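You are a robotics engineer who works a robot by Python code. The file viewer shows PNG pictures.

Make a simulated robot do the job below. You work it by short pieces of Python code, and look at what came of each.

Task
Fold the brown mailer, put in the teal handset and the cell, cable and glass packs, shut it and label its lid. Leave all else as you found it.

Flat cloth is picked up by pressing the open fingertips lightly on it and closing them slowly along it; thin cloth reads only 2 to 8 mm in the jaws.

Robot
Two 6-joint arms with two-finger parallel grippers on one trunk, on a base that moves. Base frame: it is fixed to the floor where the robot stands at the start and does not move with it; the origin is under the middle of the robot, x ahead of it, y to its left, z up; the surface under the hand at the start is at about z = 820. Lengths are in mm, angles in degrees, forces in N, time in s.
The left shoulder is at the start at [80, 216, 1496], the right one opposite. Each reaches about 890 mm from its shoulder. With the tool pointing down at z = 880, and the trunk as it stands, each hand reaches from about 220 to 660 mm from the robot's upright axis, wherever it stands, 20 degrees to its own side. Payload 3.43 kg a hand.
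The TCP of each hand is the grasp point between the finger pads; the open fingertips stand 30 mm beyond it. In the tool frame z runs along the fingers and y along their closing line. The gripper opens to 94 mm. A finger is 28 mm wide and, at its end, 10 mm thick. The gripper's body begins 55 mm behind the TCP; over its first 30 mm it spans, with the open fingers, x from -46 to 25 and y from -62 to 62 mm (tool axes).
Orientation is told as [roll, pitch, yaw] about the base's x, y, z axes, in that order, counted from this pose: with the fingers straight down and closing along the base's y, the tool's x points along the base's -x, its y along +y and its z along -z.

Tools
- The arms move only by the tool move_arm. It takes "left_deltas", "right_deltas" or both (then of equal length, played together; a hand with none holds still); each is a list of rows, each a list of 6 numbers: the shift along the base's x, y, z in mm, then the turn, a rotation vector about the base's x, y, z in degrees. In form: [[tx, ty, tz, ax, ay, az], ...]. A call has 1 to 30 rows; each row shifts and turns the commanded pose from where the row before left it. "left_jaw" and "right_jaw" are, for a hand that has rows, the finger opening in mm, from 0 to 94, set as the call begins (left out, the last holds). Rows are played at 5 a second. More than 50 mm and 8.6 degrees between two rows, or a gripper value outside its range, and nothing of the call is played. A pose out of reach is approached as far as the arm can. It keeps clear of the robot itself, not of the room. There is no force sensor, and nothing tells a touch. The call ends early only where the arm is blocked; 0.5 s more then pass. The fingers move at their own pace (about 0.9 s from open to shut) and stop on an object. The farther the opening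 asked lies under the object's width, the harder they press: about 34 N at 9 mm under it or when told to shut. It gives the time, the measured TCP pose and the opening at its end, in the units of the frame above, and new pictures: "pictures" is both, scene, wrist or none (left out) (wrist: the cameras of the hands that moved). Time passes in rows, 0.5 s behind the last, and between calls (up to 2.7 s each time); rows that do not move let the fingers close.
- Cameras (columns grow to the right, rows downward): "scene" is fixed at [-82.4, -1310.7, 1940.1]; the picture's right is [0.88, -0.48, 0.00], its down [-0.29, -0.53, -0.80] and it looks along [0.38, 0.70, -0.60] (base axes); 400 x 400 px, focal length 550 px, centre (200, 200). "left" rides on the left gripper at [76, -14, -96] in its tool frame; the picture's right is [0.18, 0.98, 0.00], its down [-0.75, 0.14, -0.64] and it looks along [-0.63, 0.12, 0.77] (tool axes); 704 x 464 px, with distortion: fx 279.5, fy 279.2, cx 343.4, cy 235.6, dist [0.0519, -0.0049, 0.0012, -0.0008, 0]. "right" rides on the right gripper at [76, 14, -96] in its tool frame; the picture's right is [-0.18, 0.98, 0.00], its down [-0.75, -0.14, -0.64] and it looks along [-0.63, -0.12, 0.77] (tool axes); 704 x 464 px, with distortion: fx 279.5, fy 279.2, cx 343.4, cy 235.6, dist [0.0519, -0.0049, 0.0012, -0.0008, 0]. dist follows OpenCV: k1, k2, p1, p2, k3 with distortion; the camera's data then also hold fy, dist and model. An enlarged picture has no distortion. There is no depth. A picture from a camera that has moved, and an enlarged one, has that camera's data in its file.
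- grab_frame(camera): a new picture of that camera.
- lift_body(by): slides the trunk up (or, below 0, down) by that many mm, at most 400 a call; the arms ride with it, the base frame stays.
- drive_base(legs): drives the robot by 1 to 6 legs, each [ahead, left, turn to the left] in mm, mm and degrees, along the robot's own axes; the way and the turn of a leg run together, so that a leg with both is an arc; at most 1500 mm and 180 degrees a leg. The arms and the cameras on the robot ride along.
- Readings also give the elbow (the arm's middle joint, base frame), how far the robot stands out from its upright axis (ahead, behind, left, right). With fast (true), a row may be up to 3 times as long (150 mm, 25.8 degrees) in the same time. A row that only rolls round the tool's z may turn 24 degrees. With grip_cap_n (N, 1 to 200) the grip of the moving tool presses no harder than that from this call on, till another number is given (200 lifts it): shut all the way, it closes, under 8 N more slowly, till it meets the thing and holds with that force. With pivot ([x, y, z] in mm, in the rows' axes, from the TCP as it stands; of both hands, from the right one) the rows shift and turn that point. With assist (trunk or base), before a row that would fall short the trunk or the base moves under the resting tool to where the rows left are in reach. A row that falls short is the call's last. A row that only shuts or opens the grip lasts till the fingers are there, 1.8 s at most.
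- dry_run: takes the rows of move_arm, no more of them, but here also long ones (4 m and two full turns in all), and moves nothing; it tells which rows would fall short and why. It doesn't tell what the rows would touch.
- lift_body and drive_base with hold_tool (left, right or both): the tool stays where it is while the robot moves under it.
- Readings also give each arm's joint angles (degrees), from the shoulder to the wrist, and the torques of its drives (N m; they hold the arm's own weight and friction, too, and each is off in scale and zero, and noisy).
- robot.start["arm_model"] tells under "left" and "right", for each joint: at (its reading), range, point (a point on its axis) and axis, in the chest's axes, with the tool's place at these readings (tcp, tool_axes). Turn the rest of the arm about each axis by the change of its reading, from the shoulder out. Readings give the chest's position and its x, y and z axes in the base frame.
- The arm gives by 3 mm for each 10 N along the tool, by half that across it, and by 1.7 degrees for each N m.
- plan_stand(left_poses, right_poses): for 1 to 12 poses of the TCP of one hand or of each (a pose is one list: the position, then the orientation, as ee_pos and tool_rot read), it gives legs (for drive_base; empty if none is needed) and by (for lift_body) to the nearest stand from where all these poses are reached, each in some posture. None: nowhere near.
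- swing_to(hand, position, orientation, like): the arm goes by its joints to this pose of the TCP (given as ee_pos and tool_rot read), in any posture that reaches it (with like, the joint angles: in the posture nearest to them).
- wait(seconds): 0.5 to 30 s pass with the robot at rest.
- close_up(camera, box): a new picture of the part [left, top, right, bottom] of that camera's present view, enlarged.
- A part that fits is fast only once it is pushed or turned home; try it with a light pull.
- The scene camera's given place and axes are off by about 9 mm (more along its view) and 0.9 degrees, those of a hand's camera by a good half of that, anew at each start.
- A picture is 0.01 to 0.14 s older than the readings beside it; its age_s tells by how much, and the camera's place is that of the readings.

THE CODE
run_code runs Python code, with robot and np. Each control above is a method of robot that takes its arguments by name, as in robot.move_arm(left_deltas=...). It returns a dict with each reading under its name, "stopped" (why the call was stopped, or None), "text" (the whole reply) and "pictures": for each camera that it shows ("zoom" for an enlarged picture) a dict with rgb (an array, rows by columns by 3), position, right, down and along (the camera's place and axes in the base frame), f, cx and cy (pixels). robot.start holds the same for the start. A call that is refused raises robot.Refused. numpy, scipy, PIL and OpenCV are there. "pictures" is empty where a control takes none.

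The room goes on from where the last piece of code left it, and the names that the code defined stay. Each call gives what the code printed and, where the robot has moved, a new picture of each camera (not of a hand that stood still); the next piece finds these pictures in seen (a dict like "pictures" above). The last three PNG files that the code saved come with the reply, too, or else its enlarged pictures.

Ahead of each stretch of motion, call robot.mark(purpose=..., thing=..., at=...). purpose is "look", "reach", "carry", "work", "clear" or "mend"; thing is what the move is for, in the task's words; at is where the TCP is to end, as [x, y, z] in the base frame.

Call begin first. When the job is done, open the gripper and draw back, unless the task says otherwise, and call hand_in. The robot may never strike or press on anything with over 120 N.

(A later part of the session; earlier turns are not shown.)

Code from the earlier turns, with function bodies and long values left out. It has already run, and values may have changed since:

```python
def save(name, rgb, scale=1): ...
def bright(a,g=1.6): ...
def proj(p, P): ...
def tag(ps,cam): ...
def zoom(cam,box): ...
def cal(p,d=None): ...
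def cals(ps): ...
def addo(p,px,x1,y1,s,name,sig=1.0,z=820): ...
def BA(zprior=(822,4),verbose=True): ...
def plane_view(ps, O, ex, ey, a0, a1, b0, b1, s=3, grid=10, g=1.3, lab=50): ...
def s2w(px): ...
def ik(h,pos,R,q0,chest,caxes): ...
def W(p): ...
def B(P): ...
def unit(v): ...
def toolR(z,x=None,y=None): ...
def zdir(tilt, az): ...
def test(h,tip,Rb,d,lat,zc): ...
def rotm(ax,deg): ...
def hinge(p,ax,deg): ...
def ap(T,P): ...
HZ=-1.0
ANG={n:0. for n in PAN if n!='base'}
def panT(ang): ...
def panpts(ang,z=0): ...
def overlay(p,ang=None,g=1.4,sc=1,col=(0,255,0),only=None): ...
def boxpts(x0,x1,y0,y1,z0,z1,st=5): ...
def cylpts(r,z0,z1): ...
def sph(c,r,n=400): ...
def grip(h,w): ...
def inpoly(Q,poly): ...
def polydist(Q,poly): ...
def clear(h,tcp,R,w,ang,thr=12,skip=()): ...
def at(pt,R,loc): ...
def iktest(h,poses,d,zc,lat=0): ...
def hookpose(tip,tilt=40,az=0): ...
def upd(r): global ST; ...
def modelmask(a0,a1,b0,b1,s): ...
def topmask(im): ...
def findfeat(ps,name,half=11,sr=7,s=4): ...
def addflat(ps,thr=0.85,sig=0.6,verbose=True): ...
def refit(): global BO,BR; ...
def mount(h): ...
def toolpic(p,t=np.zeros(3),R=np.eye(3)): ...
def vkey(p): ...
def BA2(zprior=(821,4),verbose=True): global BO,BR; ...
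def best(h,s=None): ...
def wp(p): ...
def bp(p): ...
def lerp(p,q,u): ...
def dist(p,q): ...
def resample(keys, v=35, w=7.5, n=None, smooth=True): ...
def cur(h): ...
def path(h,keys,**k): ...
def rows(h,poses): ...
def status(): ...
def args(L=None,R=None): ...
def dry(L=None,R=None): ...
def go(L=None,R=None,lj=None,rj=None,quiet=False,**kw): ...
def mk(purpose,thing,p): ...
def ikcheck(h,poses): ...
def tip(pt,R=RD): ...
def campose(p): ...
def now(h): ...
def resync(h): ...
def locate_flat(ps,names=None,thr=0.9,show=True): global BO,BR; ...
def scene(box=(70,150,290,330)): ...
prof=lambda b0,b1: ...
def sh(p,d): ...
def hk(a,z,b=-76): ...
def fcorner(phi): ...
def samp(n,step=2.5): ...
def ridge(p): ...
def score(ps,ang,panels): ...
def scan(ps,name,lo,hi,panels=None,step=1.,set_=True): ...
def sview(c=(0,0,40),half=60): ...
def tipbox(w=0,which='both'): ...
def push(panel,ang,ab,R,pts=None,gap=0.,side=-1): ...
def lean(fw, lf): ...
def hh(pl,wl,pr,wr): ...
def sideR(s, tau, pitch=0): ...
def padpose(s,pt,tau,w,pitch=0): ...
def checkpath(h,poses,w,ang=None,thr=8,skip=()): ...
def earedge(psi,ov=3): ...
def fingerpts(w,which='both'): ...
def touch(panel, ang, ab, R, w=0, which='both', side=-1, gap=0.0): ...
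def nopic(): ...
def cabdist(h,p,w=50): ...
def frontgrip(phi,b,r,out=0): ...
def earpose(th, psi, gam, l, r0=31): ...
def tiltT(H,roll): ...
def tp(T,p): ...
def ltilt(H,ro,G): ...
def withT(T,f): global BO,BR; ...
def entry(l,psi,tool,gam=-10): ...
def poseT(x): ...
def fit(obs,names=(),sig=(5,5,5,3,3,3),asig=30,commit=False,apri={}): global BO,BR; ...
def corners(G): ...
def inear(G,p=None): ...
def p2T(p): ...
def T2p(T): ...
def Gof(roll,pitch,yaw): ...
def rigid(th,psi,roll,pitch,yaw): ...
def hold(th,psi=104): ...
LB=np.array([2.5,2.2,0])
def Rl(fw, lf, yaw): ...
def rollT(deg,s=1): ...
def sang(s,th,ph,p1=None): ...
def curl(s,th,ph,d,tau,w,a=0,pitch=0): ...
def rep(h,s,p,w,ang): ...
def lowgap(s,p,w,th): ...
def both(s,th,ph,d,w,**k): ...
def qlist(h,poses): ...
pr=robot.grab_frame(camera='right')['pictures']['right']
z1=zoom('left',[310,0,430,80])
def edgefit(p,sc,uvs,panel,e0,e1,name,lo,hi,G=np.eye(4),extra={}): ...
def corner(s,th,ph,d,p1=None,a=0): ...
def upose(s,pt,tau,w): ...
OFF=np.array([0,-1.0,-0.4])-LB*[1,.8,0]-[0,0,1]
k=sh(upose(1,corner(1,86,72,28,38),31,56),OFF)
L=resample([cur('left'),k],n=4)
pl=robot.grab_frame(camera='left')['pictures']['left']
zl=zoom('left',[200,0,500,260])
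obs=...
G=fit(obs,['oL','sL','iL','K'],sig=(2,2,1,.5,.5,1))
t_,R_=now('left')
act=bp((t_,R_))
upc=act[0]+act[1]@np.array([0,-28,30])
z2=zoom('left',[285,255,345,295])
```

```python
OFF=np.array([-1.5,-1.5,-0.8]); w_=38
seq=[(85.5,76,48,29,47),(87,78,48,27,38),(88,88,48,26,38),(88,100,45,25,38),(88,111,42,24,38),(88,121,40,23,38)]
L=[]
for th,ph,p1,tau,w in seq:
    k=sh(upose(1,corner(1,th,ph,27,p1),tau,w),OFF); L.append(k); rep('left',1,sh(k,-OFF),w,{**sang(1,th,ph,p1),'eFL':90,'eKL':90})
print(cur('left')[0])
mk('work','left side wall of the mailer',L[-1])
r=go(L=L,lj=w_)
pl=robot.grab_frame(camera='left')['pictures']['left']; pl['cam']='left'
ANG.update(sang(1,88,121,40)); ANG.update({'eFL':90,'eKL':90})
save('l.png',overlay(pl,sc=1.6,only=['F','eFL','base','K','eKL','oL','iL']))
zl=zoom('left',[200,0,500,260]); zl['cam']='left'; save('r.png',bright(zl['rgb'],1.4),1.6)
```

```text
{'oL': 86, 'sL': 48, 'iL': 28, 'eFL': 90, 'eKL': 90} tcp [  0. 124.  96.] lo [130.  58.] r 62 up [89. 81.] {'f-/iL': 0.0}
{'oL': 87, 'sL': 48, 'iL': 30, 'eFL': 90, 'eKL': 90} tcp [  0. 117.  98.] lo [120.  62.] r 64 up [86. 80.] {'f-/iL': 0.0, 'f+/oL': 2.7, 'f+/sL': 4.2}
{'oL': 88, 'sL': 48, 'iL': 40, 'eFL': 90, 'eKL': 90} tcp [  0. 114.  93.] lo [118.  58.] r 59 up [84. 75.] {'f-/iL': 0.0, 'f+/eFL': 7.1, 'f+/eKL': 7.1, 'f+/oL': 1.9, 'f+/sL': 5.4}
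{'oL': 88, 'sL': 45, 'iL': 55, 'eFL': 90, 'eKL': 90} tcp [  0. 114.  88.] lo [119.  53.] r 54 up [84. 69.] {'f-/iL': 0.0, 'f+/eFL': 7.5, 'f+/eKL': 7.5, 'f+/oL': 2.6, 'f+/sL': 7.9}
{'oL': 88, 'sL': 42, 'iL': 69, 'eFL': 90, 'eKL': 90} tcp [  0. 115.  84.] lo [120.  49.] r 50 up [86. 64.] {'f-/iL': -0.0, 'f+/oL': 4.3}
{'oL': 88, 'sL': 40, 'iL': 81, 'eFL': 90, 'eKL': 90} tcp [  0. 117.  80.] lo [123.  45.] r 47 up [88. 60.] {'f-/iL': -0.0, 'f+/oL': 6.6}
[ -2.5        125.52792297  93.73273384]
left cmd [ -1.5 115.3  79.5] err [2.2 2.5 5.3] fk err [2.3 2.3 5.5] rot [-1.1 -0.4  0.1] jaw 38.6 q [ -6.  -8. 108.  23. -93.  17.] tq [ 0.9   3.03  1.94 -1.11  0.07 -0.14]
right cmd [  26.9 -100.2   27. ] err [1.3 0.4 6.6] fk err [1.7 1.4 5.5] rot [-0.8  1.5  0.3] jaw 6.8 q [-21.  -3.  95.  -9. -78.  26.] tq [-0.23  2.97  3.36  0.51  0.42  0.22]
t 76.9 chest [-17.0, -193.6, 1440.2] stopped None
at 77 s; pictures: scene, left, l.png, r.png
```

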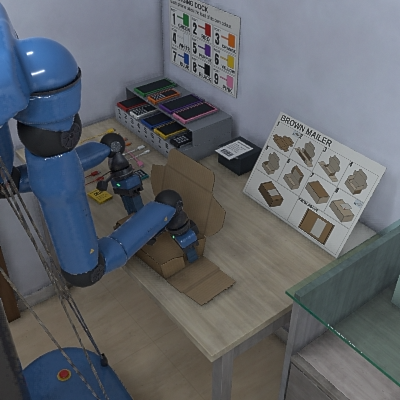

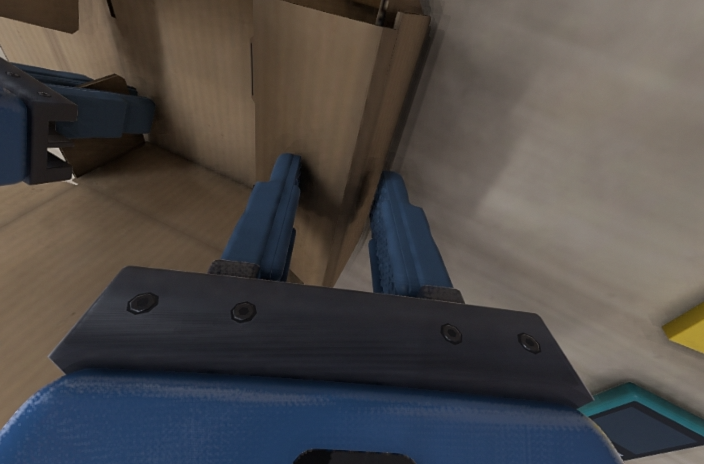

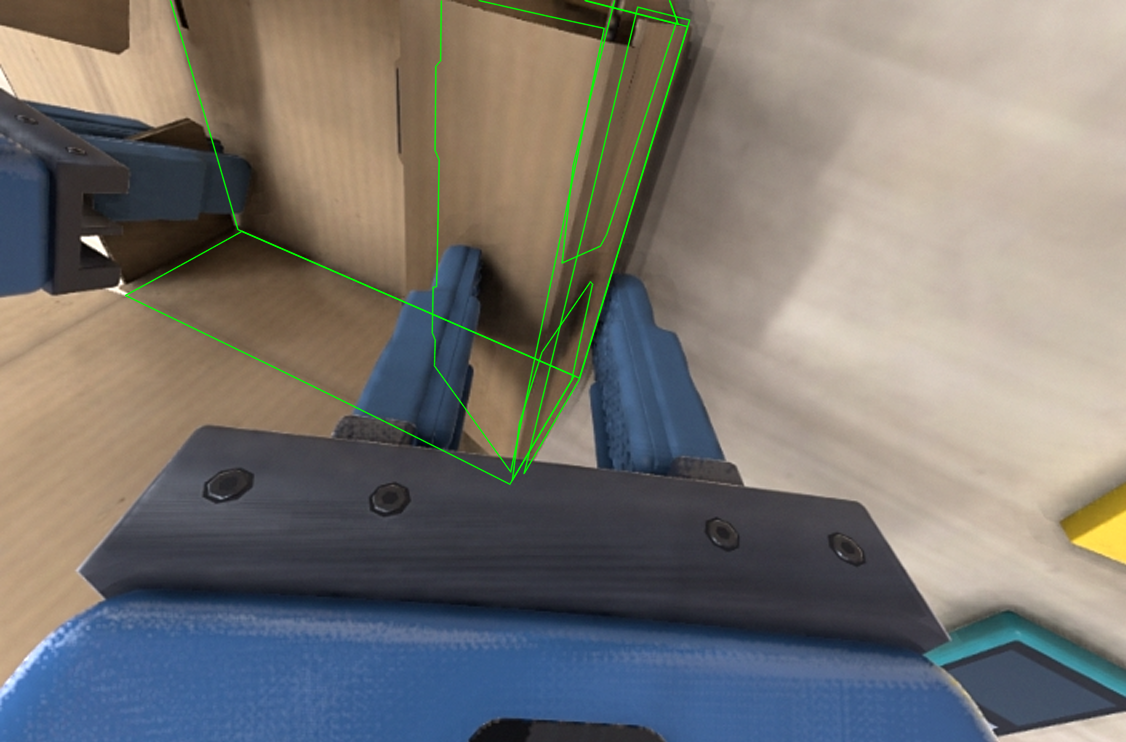

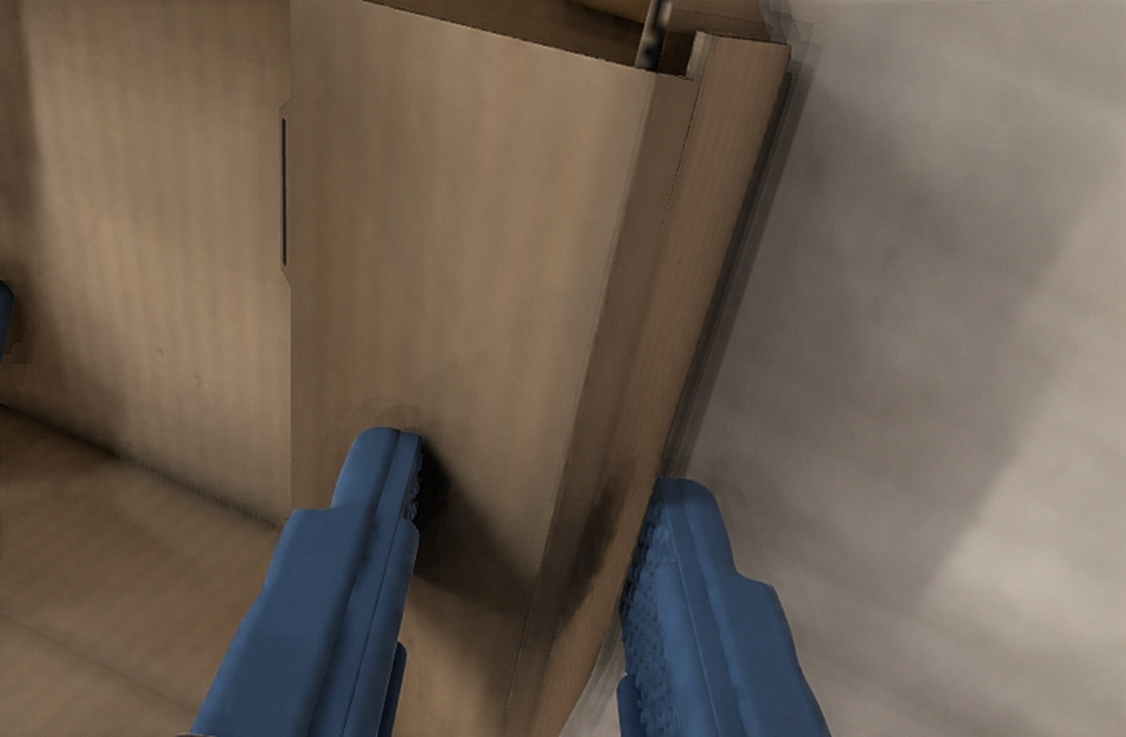

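```python
ANG.update(sang(1,88,110,45))
z1=zoom('left',[350,0,450,66]); z1['cam']='left'; save('s.png',bright(z1['rgb'],1.8),1.6)
obs=[(zl,1.6,(708,35),'oL',(-73,181.5,-2)),(zl,1.6,(652,72),'sL',(-69,188,-2)),(zl,1.6,(696,81),'sL',(-69,181.5,-2)),
     (zl,1.6,(281,106),'iL',(-49,257.3,-2)),(zl,1.6,(282,268),'iL',(-26,257.3,-2)),(zl,1.6,(790,45),'oL',(-73,113.3,-2)),(pl,1.6,(238,229),'base',(71.5,-110.3,0)),(pl,1.6,(122,287),'K',(139.7,-110.3))]
G=fit(obs,['oL','sL','iL','K'],sig=(2,2,1,.5,.5,1))
for F_ in (76,80,84): print(F_,edgefit(zl,1.6,[(648,68),(661,0)],'eFL',(-137.5,110.3),(-135,152),'eFL',70,160,G,{'F':F_}))
t_,R_=now('left'); act=bp((t_,R_)); upc=act[0]+act[1]@np.array([0,-19.3,30])
print(upc, ap(np.linalg.inv(G@panT(ANG)['iL']),upc))
pr=robot.grab_frame(camera='right')['pictures']['right']; pr['cam']='right'
scan([pr],'F',68,92,panels=['eFR'],set_=False)
z=sview((-40,0,40),55); z['cam']='scene'; scan([z],'F',68,92,panels=['F','eFR'],set_=False)
save('l.png',overlay(z,sc=2.5,only=['F','eFR','K','oL','iL']))
T=panT(ANG); print('apex',ap(T['iL'],(0,188,HZ)),'top hinge',ap(T['sL'],(0,181.5,HZ)))
```

```text
pose [ 0.1 -0.7 -0.6  0.1  0.2 -0.6] {'oL': 86.9, 'sL': 38.5, 'iL': 74.8, 'K': 79.7} res [0.4 0.4 0.3 1.8 0.3 0.2 0.9 1. ]
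76 (np.float64(0.8710500095131701), np.float64(86.0))
80 (np.float64(0.7735531313693131), np.float64(85.5))
84 (np.float64(1.453548362914825), np.float64(84.0))
left now [  0.6 117.4  84.3] err [2.1 2.1 4.8] rot [-1.08 -0.36 -0.02]
[ 0.71293601 87.55144885 64.74810283] [ -0.50612739 213.89791634  -2.80194055]
F [(80.0, 2.88)]
F [(75.0, 11.06)]
apex [  0.         113.24745075  72.40034074] top hinge [  0.         117.00866353  67.09908821]
at 77 s; pictures: s.png, l.png
```

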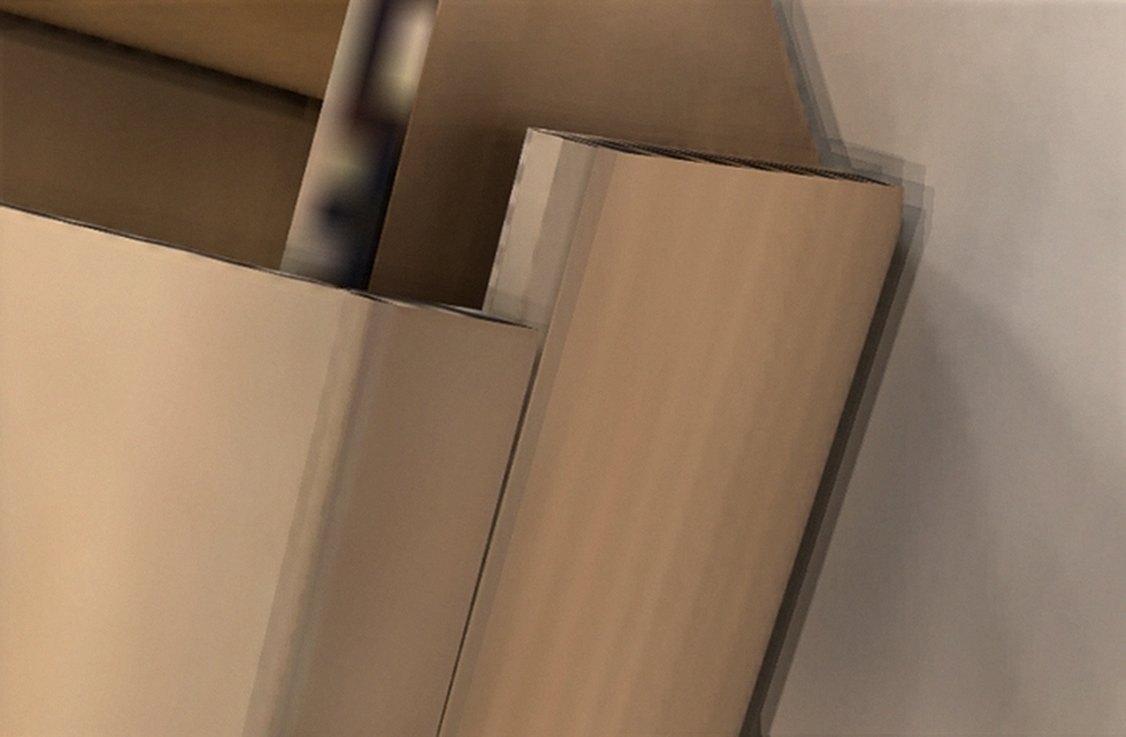

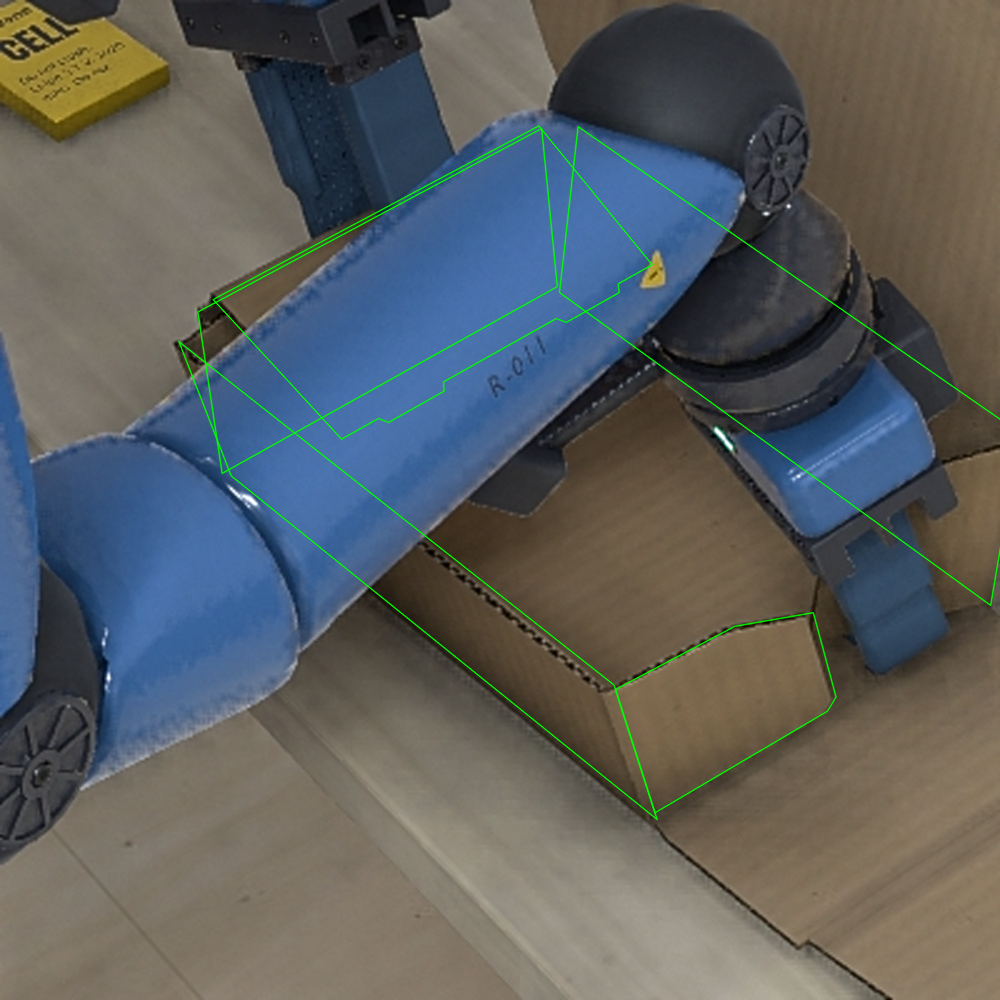

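```python
OFF=np.array([-1.5,-2.0,-0.8]); w_=22
seq=[(88,124,42,19,32,27),(88,135,45,13,25,28),(88,144,50,7,22,29)]
L=[]
for th,ph,p1,tau,w,d in seq:
    k=sh(upose(1,corner(1,th,ph,d,p1),tau,w),OFF); L.append(k); rep('left',1,sh(k,-OFF),w,{**sang(1,th,ph,p1),'eFL':90,'eKL':90})
mk('work','left side wall of the mailer',L[-1])
r=go(L=L,R=[cur('right')],lj=w_,rj=15)
pl=robot.grab_frame(camera='left')['pictures']['left']; pl['cam']='left'
pr=robot.grab_frame(camera='right')['pictures']['right']; pr['cam']='right'
ANG.update(sang(1,88,144,50)); ANG.update({'eFL':90,'eKL':90})
save('l.png',overlay(pl,sc=1.6,only=['F','eFL','base','K','eKL','oL','iL']))
zl=zoom('left',[200,0,500,260]); zl['cam']='left'; save('r.png',bright(zl['rgb'],1.4),1.6)
z=sview((-20,0,40),60); z['cam']='scene'; scan([z],'F',68,92,panels=['F','eFR'],set_=False); save('s.png',overlay(z,sc=2.5,only=['F','eFR','K','lid','fR']))
```

```text
{'oL': 88, 'sL': 42, 'iL': 82, 'eFL': 90, 'eKL': 90} tcp [  0. 113.  82.] lo [118.  48.] r 50 up [88. 59.] {'f-/iL': -0.0, 'f+/eFL': 7.0, 'f+/eKL': 7.0, 'f+/oL': 2.3, 'f+/sL': 7.7}
{'oL': 88, 'sL': 45, 'iL': 90, 'eFL': 90, 'eKL': 90} tcp [  0. 109.  80.] lo [114.  48.] r 49 up [90. 54.] {'f-/iL': -0.0, 'f+/eFL': 3.1, 'f+/eKL': 3.1, 'f+/oL': -0.9, 'f+/sL': 2.2, 'f+/iL': 7.5}
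{'oL': 88, 'sL': 50, 'iL': 94, 'eFL': 90, 'eKL': 90} tcp [  0. 107.  78.] lo [114.  47.] r 48 up [92. 49.] {'f-/iL': 0.0, 'f+/eFL': 2.7, 'f+/eKL': 2.7, 'f+/oL': -0.9, 'f+/sL': 0.4, 'f+/iL': 5.4}
left cmd [ -1.5 104.8  76.9] err [3.1 1.  8.8] fk err [ 1.8  1.5 10.9] rot [-1.2 -0.7 -0.1] jaw 27.2 q [-17.  -5. 108.   7. -99.  27.] tq [-0.45  1.52 -1.6  -0.82  0.01 -0.04]
right cmd [  26.9 -100.2   27. ] err [1.5 0.6 5. ] fk err [0.  1.6 6.9] rot [-0.  -0.6 -0.1] jaw 14.6 q [-21.  -4.  95.  -9. -75.  27.] tq [-0.54  3.5   3.47  0.35 -0.01 -0.08]
t 78.5 chest [-19.6, -194.6, 1441.2] stopped None
F [(76.0, 11.18)]
at 79 s; pictures: scene, right, left, l.png, r.png, s.png
```

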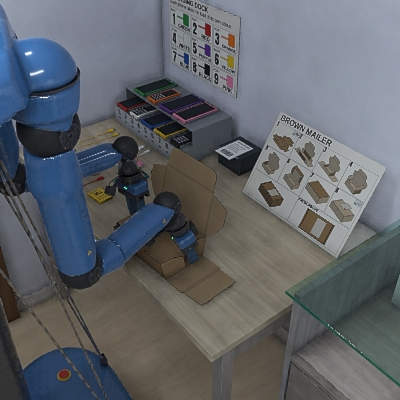

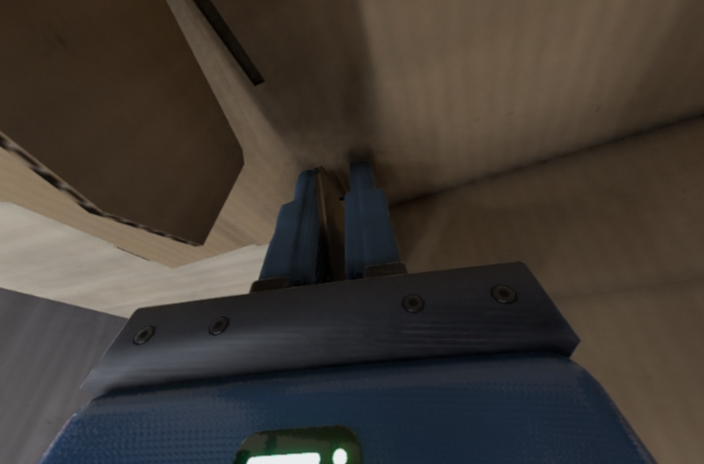

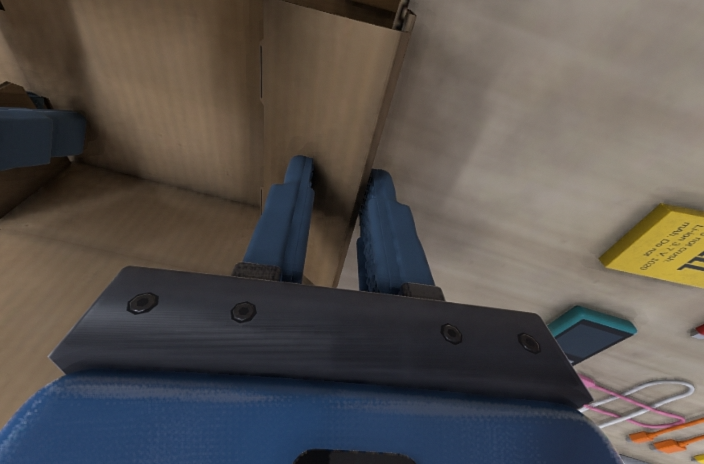

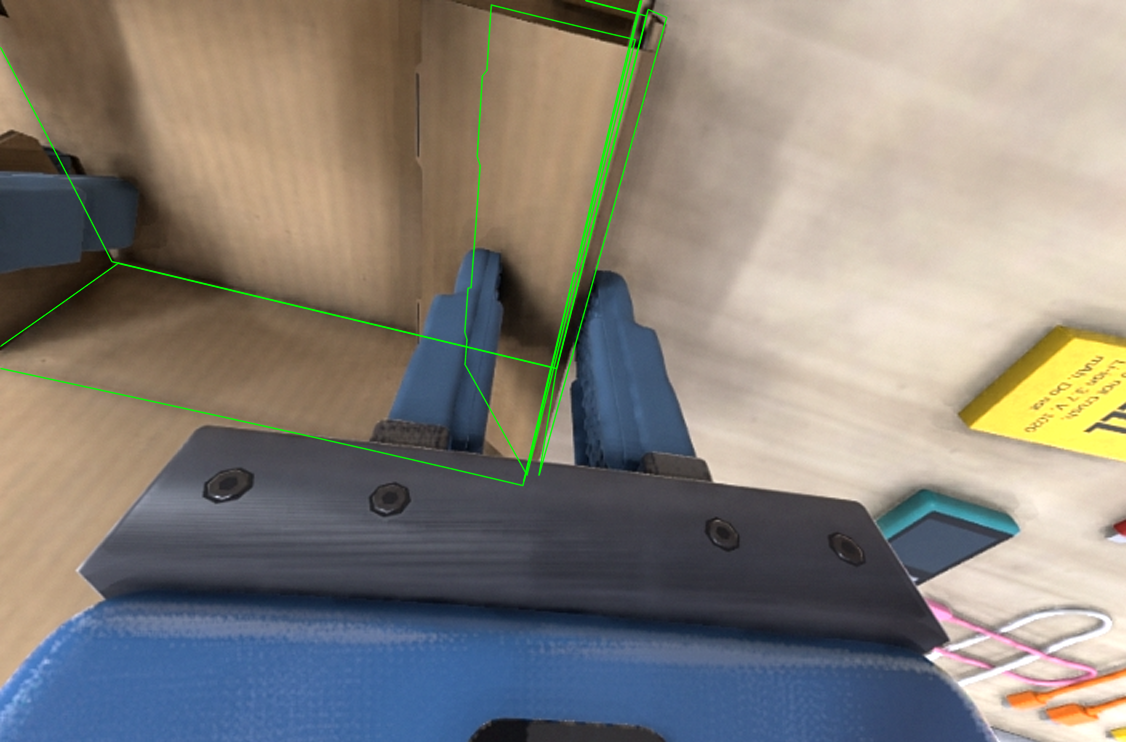

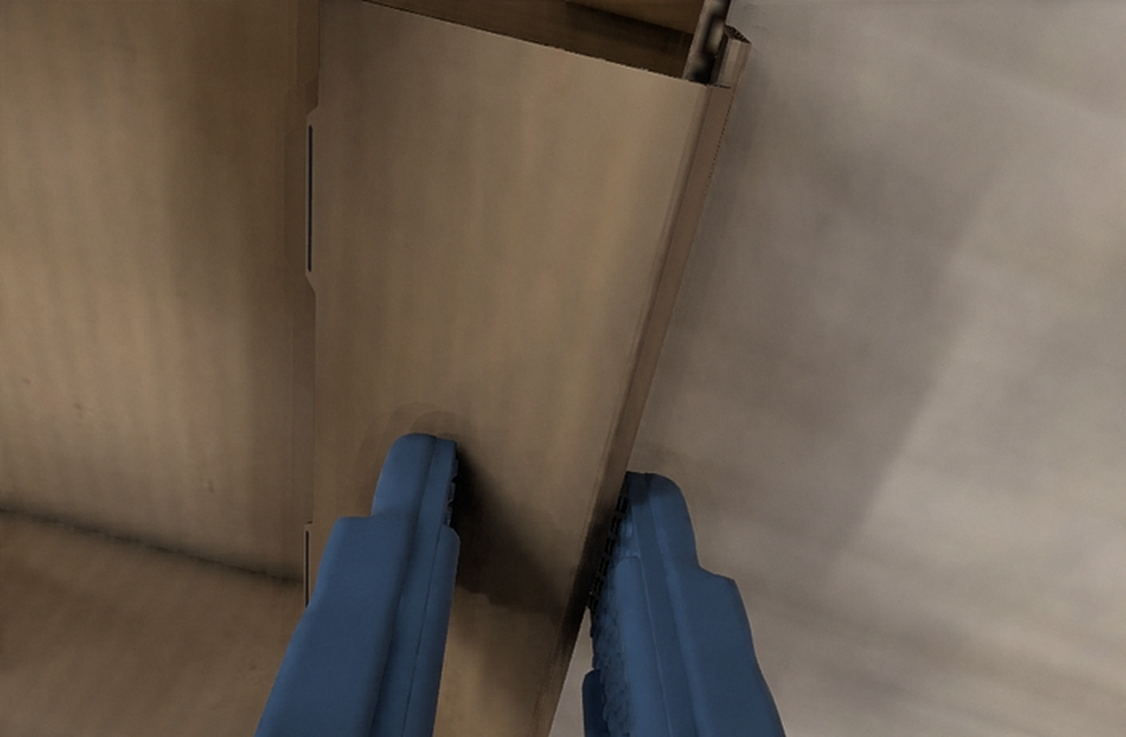

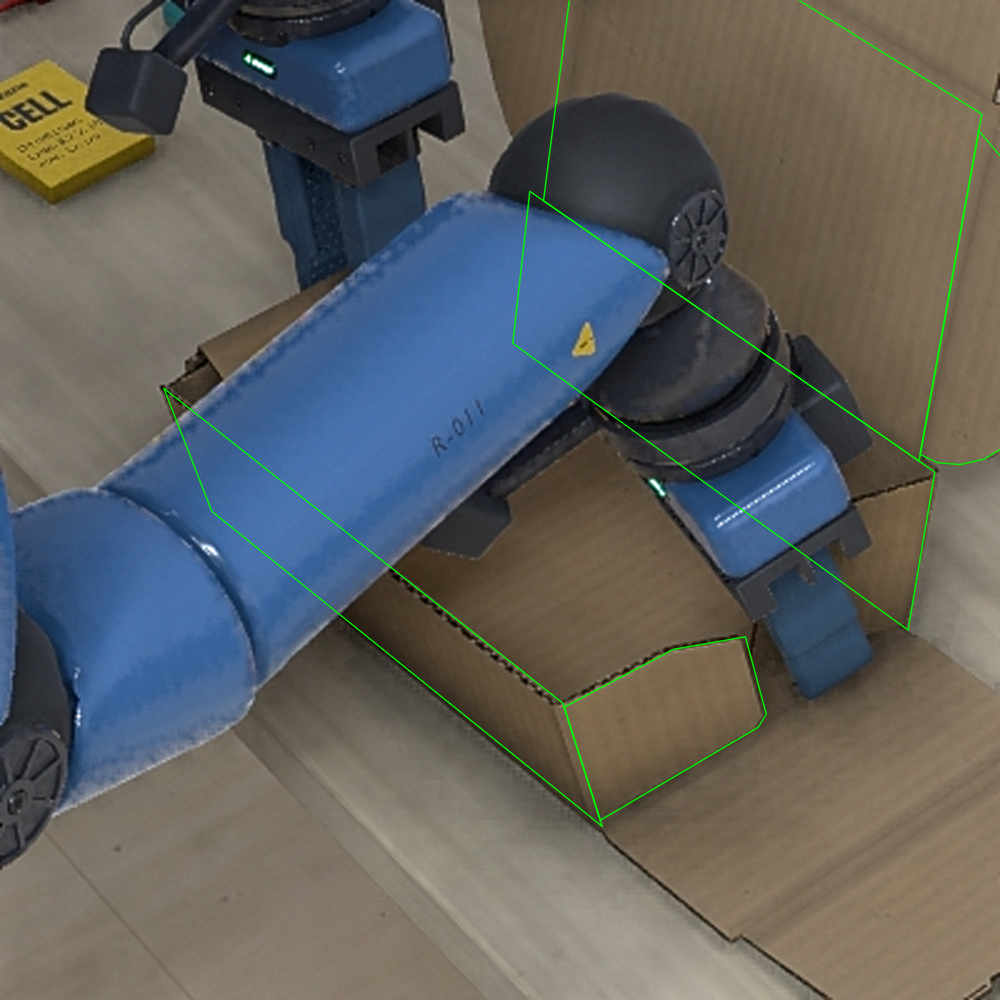

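```python
ANG.update(sang(1,88,122,35)); ANG['F']=76
obs=[(zl,1.6,(748,42),'oL',(-73,181.5,-2)),(zl,1.6,(708,84),'sL',(-69,188,-2)),(zl,1.6,(730,88),'sL',(-69,181.5,-2)),
     (zl,1.6,(307,116),'iL',(-49,257.3,-2)),(zl,1.6,(306,274),'iL',(-26,257.3,-2)),(pl,1.6,(116,261),'base',(71.5,-110.3,0)),
     (z,2.5,(934,470),'K',(139.7,-110.3)),(z,2.5,(908,628),'K',(71.5,-110.3)),(z,2.5,(601,824),'F',(-71.5,-110.3)),(z,2.5,(563,706),'F',(-139.7,-110.3)),(z,2.5,(163,389),'F',(-139.7,110.3)),(z,2.5,(746,637),'eFR',(-121.5,-177.5))]
G=fit(obs,['oL','sL','iL','K','F','eFR'],sig=(2,2,1,.5,.5,1))
wR=76; Lact=bp(now('left'))
keys=[];angs=[]
for e,fw,yw,r_,gap in [(104,17,170,14,0),(122,15,174,16,0),(142,13,178,18,0),(163,12,180,20,0)]:
    a_={'eKR':e}; k=touch('eKR',a_,(71.5+r_,-110.3-47),Rl(fw,0,yw),wR,'f-',-1,gap); keys.append(k); angs.append(a_)
    print(e,k[0].round(1),clear('right',*k,wR,{**ANG,**a_},thr=14),hh(Lact,27,k,wR))
print(cur('right')[0])
T=panT({**ANG,'eKR':80}); cF=ap(T['eFR'],(-135,-152,HZ)); cK=ap(T['eKR'],(135,-152,HZ)); print(cF,cK)
T=panT({**ANG,'eKR':80,'K':90,'F':90}); print(ap(T['eFR'],(-135,-152,HZ)),ap(T['eKR'],(135,-152,HZ)))
```

```text
pose [ 0.3 -0.1 -0.2 -0.1  0.2 -0.2] {'oL': 89.1, 'sL': 32.3, 'iL': 93.4, 'K': 79.8, 'F': 77.4, 'eFR': 77.1} res [0.4 0.7 0.8 1.5 0.4 1.5 0.9 0.9 0.5 1.4 0.3 0.4]
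left now [  0.1 106.3  85.2] err [1.6 1.5 8.3] rot [-1.28 -0.75 -0.17]
104 [ 26.3 -62.9  52.1] {'f-/eKR': 0.0} 70.1
122 [ 26.2 -51.9  53. ] {'f-/eKR': 0.0} 60.3
142 [ 30.1 -38.9  53.4] {'f-/eKR': 0.0} 48.9
163 [ 41.3 -26.7  53. ] {'f-/K': 14.0, 'f-/eKR': -0.0, 'f+/K': 14.0} 37.4
[  26.87656891 -100.1573277    27.01647651]
[ -45.72693294 -119.59111676   69.85593951] [  42.37261272 -117.54112901   68.78754445]
[ -30.84824543 -119.59111676   62.5       ] [  30.4335167  -117.54112901   62.5       ]
at 79 s; pictures: none, as the robot has not moved
```

```python
RB=np.array([1.0,0.3,0])
c=cur('right')
P1=[(np.array([26.5,-82,42.]),c[1])]+[sh(k,-RB) for k in keys]
hov=tip((-2.5,-118.5,82),Rl(0,0,90))
P2=resample([P1[-1],(np.array([28,-42,78.]),Rl(10,0,168)),(np.array([12,-70,116.]),Rl(5,0,145)),(np.array([0,-108,118.]),Rl(1,0,110)),hov],v=35,w=8.3)
checkpath('right',P2[1:],wR,{'eKR':80},thr=16); ikcheck('right',P1+P2); print(min(hh(Lact,27,k,wR) for k in P1+P2))
mk('work','right back ear of the mailer',P1[-1])
r=go(R=P1+P2,rj=wR)
pr=robot.grab_frame(camera='right')['pictures']['right']; pr['cam']='right'
ANG['eKR']=80
z=sview((0,-80,40),45); z['cam']='scene'
save('s.png',overlay(z,sc=2.5,only=['F','eFR','K','eKR'])); save('r.png',overlay(pr,sc=1.6,only=['F','eFR','K','eKR','base']))
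```

```text
right near: {'f-/eKR': (15.4, 1), 'f-/eFR': (11.2, 9), 'f+/eKR': (12.2, 9)}
right 16 rows; least margin (np.float64(7.6), 14, array([ -15.,    2.,  106.,   -0., -107.,   88.])) max joint step 7.6 end [ -14.    1.  106.    0. -107.   95.]
37.7
left cmd [ -1.5 104.8  76.9] err [3.6 2.3 6.6] fk err [3.1 2.7 7. ] rot [-0.1 -0.3  0. ] jaw 24.8 q [-17.  -4. 107.   6. -99.  27.] tq [-0.79  3.63  0.87  0.31  0.7   0.1 ]
right cmd [  -2.5 -118.5  112. ] err [1.3 1.3 1.6] fk err [1.6 1.2 1.4] rot [0.2 0.2 0.1] jaw 76.0 q [ -14.    2.  106.    0. -108.   95.] tq [-0.16  9.04  6.32 -0.05  0.13 -0.08]
t 82.9 chest [-16.7, -194.0, 1440.2] stopped None
at 83 s; pictures: scene, right, left, s.png, r.png
```

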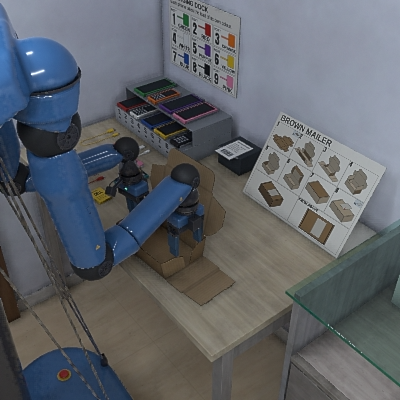

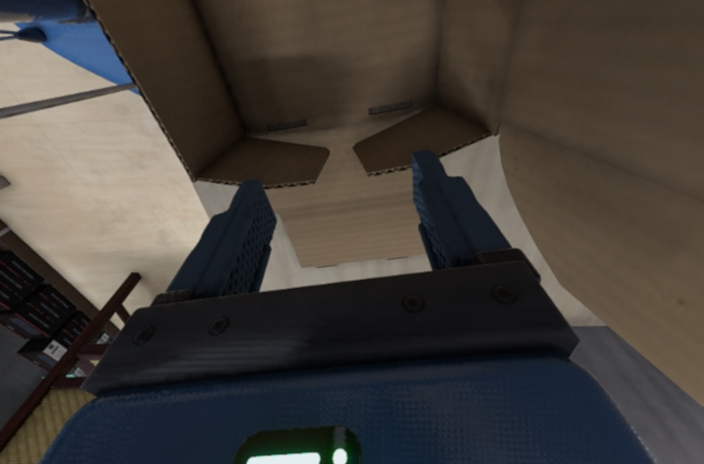

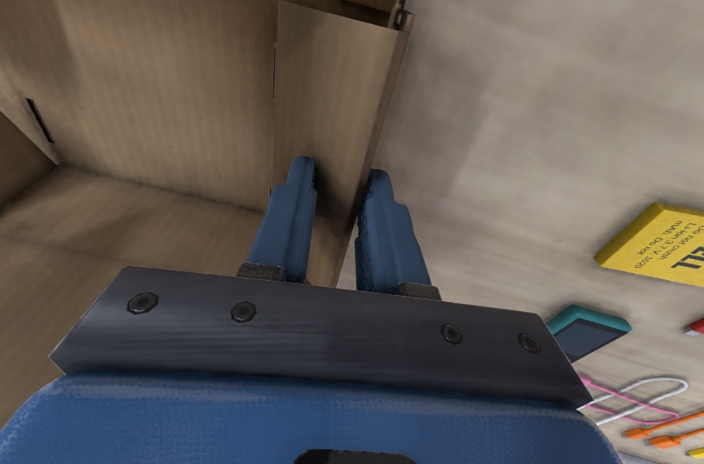

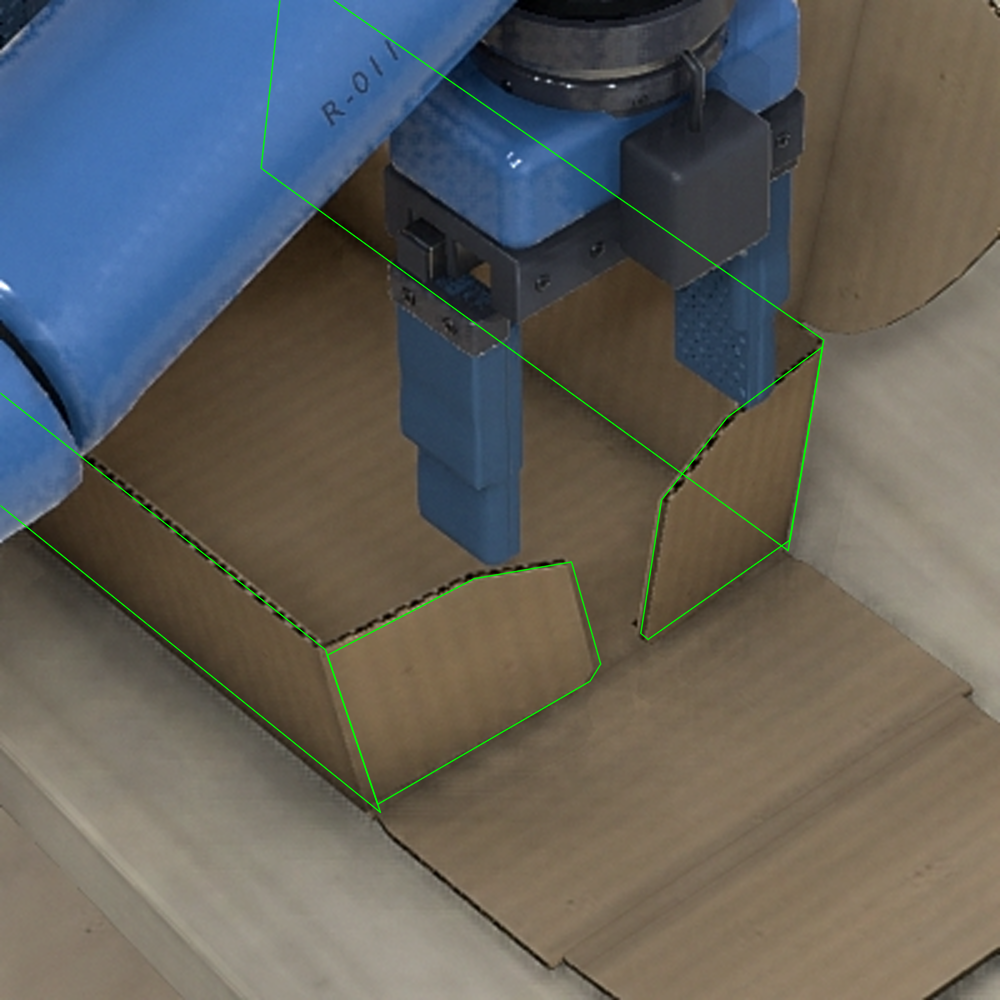

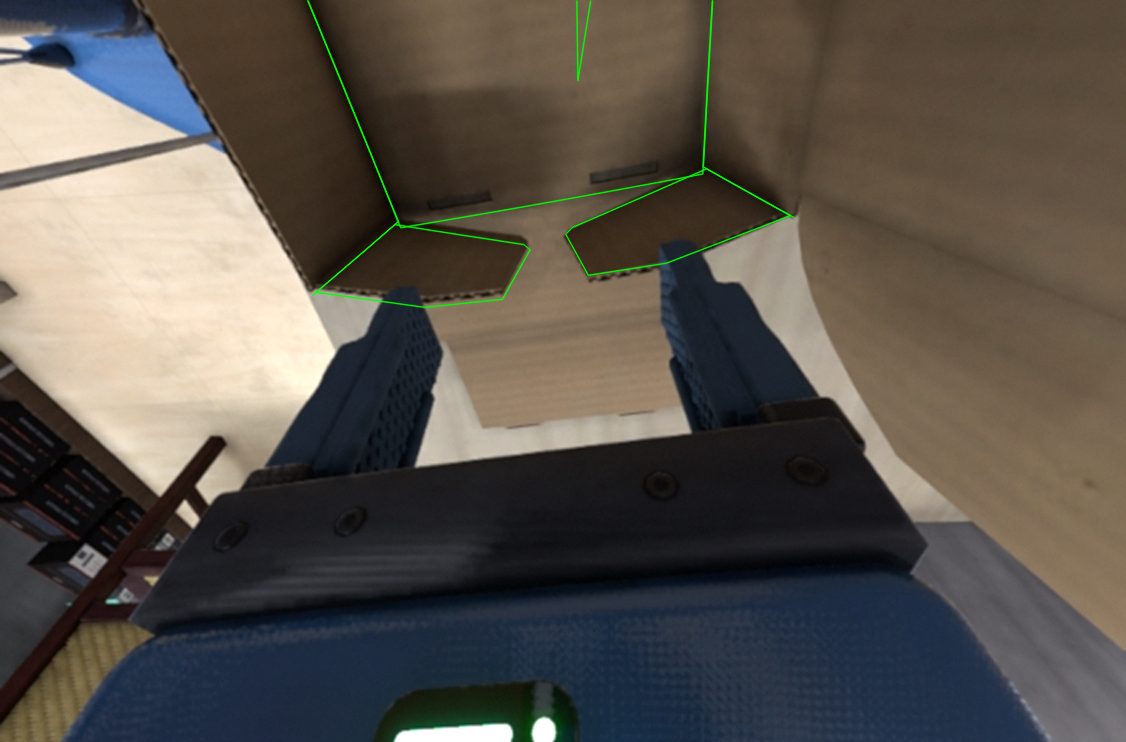

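```python
c=cur('left'); kR=tip((-2.8,-119,63.5),Rl(0,0,90))
mk('work','front and back walls of the mailer',kR)
r=go(R=resample([cur('right'),kR],n=3),L=[c,sh(c,(0,0,2.5)),sh(c,(0,0,5))],lj=29)
pr=robot.grab_frame(camera='right')['pictures']['right']; pr['cam']='right'
z=sview((0,-80,40),45); z['cam']='scene'
scan([z,pr],'F',70,94,panels=['F','eFR']); scan([z,pr],'K',70,94,panels=['eKR'])
save('s.png',overlay(z,sc=2.5,only=['F','eFR','K','eKR']))
```

```text
left cmd [ -1.5 104.8  81.9] err [ 3.   3.4 -1.5] fk err [ 2.2  3.4 -1.1] rot [-0.3 -0.4  0.2] jaw 29.8 q [-17.  -5. 107.   6. -99.  27.] tq [ 0.44  8.31  6.2   0.01  0.05 -0.09]
right cmd [  -2.8 -119.    93.5] err [2.8 0.2 4.9] fk err [ 2.1 -0.1  4.7] rot [0.2 0.1 0.2] jaw 75.7 q [ -14.    1.  104.    0. -105.   95.] tq [-0.53  4.2   3.12  0.08 -0.12 -0.03]
t 84.0 chest [-15.7, -194.0, 1440.2] stopped None
F [(80.0, 16.4)]
K [(85.0, 6.81), (80.0, 6.47), (74.0, 5.81)]
at 84 s; pictures: scene, right, left, s.png
```

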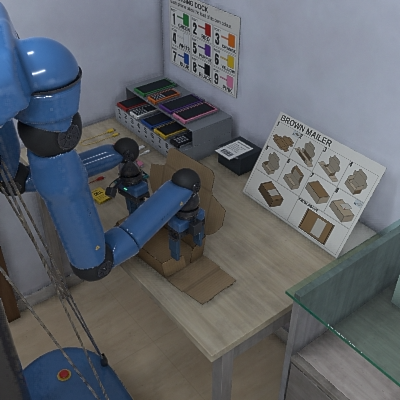

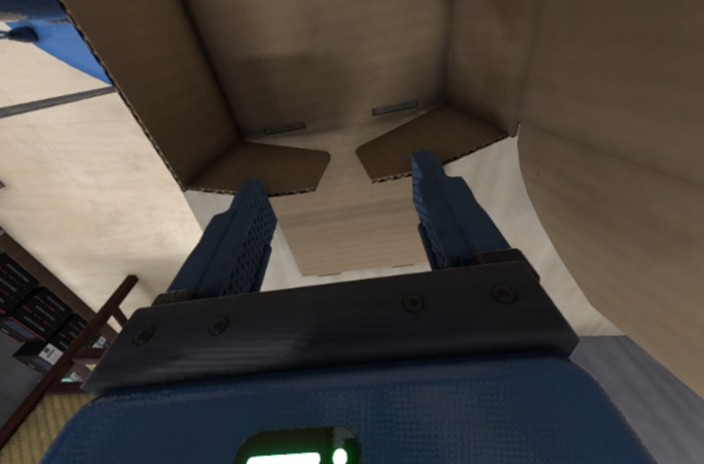

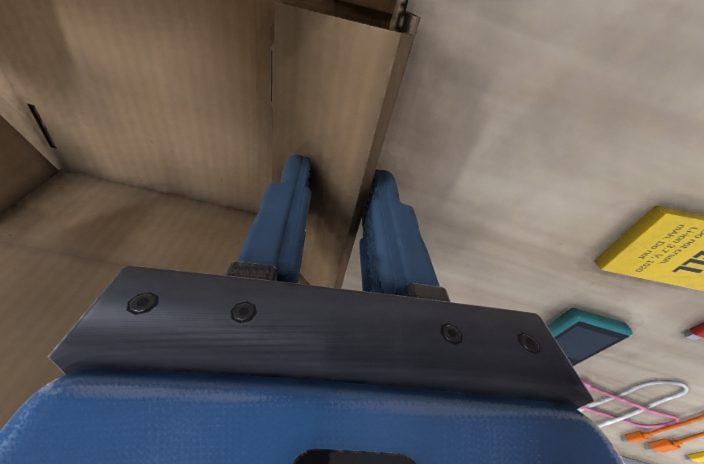

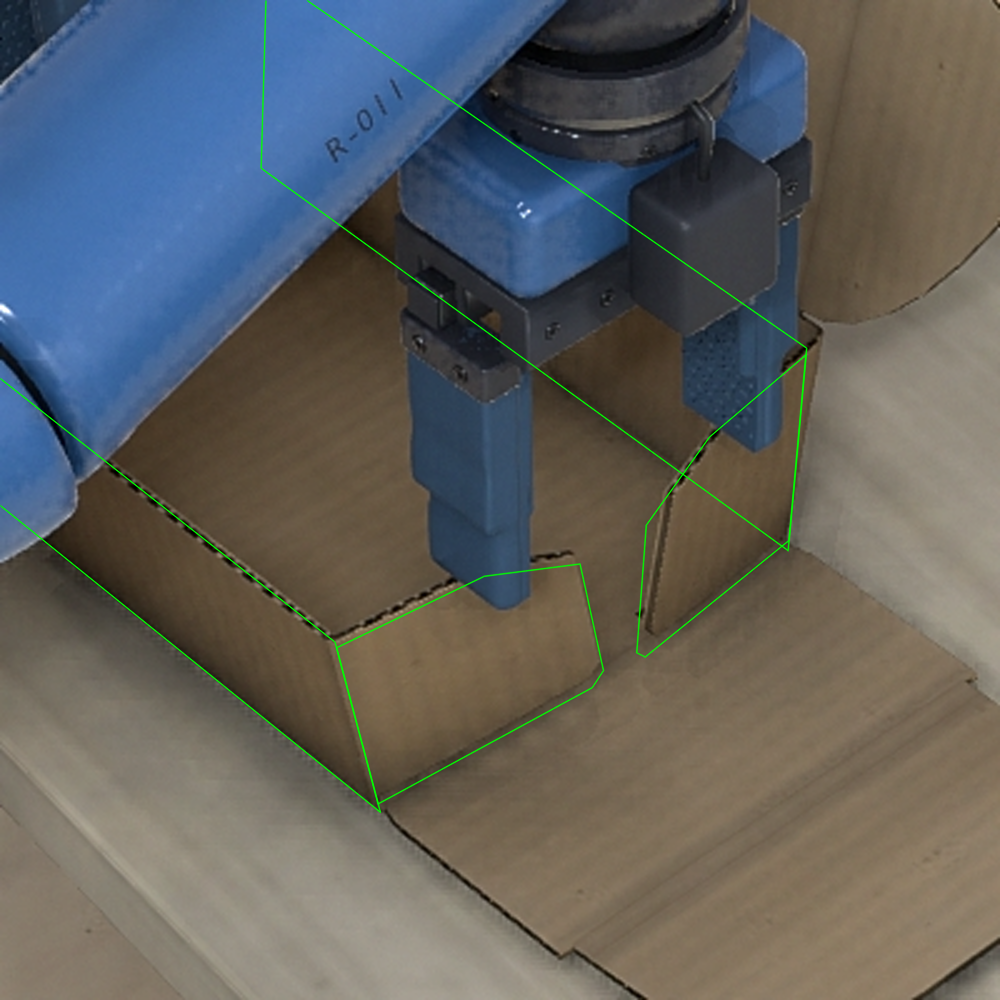

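```python
kR=tip((-2.8,-118.5,57),Rl(0,0,90))
r=go(R=[kR,kR],rj=51)
pr=robot.grab_frame(camera='right')['pictures']['right']; pr['cam']='right'
pl=robot.grab_frame(camera='left')['pictures']['left']; pl['cam']='left'
z=sview((0,-80,40),45); z['cam']='scene'
ANG.update({'F':89,'K':89})
save('s.png',overlay(z,sc=2.5,only=['F','eFR','K','eKR']))
zl=zoom('left',[200,0,500,260]); zl['cam']='left'; save('l.png',bright(zl['rgb'],1.4),1.6)
save('r.png',overlay(pr,sc=1.6,only=['F','eFR','K','eKR','base']))
```

```text
left cmd [ -1.5 104.8  81.9] err [ 1.2  3.9 -1.4] fk err [2.7 3.5 0.8] rot [ 0.  -0.3  0.2] jaw 29.5 q [-17.  -5. 107.   6. -99.  27.] tq [-0.4   8.82  5.51  0.37  0.27 -0.07]
right cmd [  -2.8 -118.5   87. ] err [ 2.8 -0.1  4.6] fk err [3.4 0.5 6.5] rot [ 0.  -0.3  0.2] jaw 50.6 q [ -14.    1.  103.    0. -104.   95.] tq [-1.01  3.81  1.97  0.62 -0.03 -0.07]
t 84.9 chest [-16.3, -194.2, 1441.3] stopped None
at 85 s; pictures: scene, right, s.png, l.png, r.png
```

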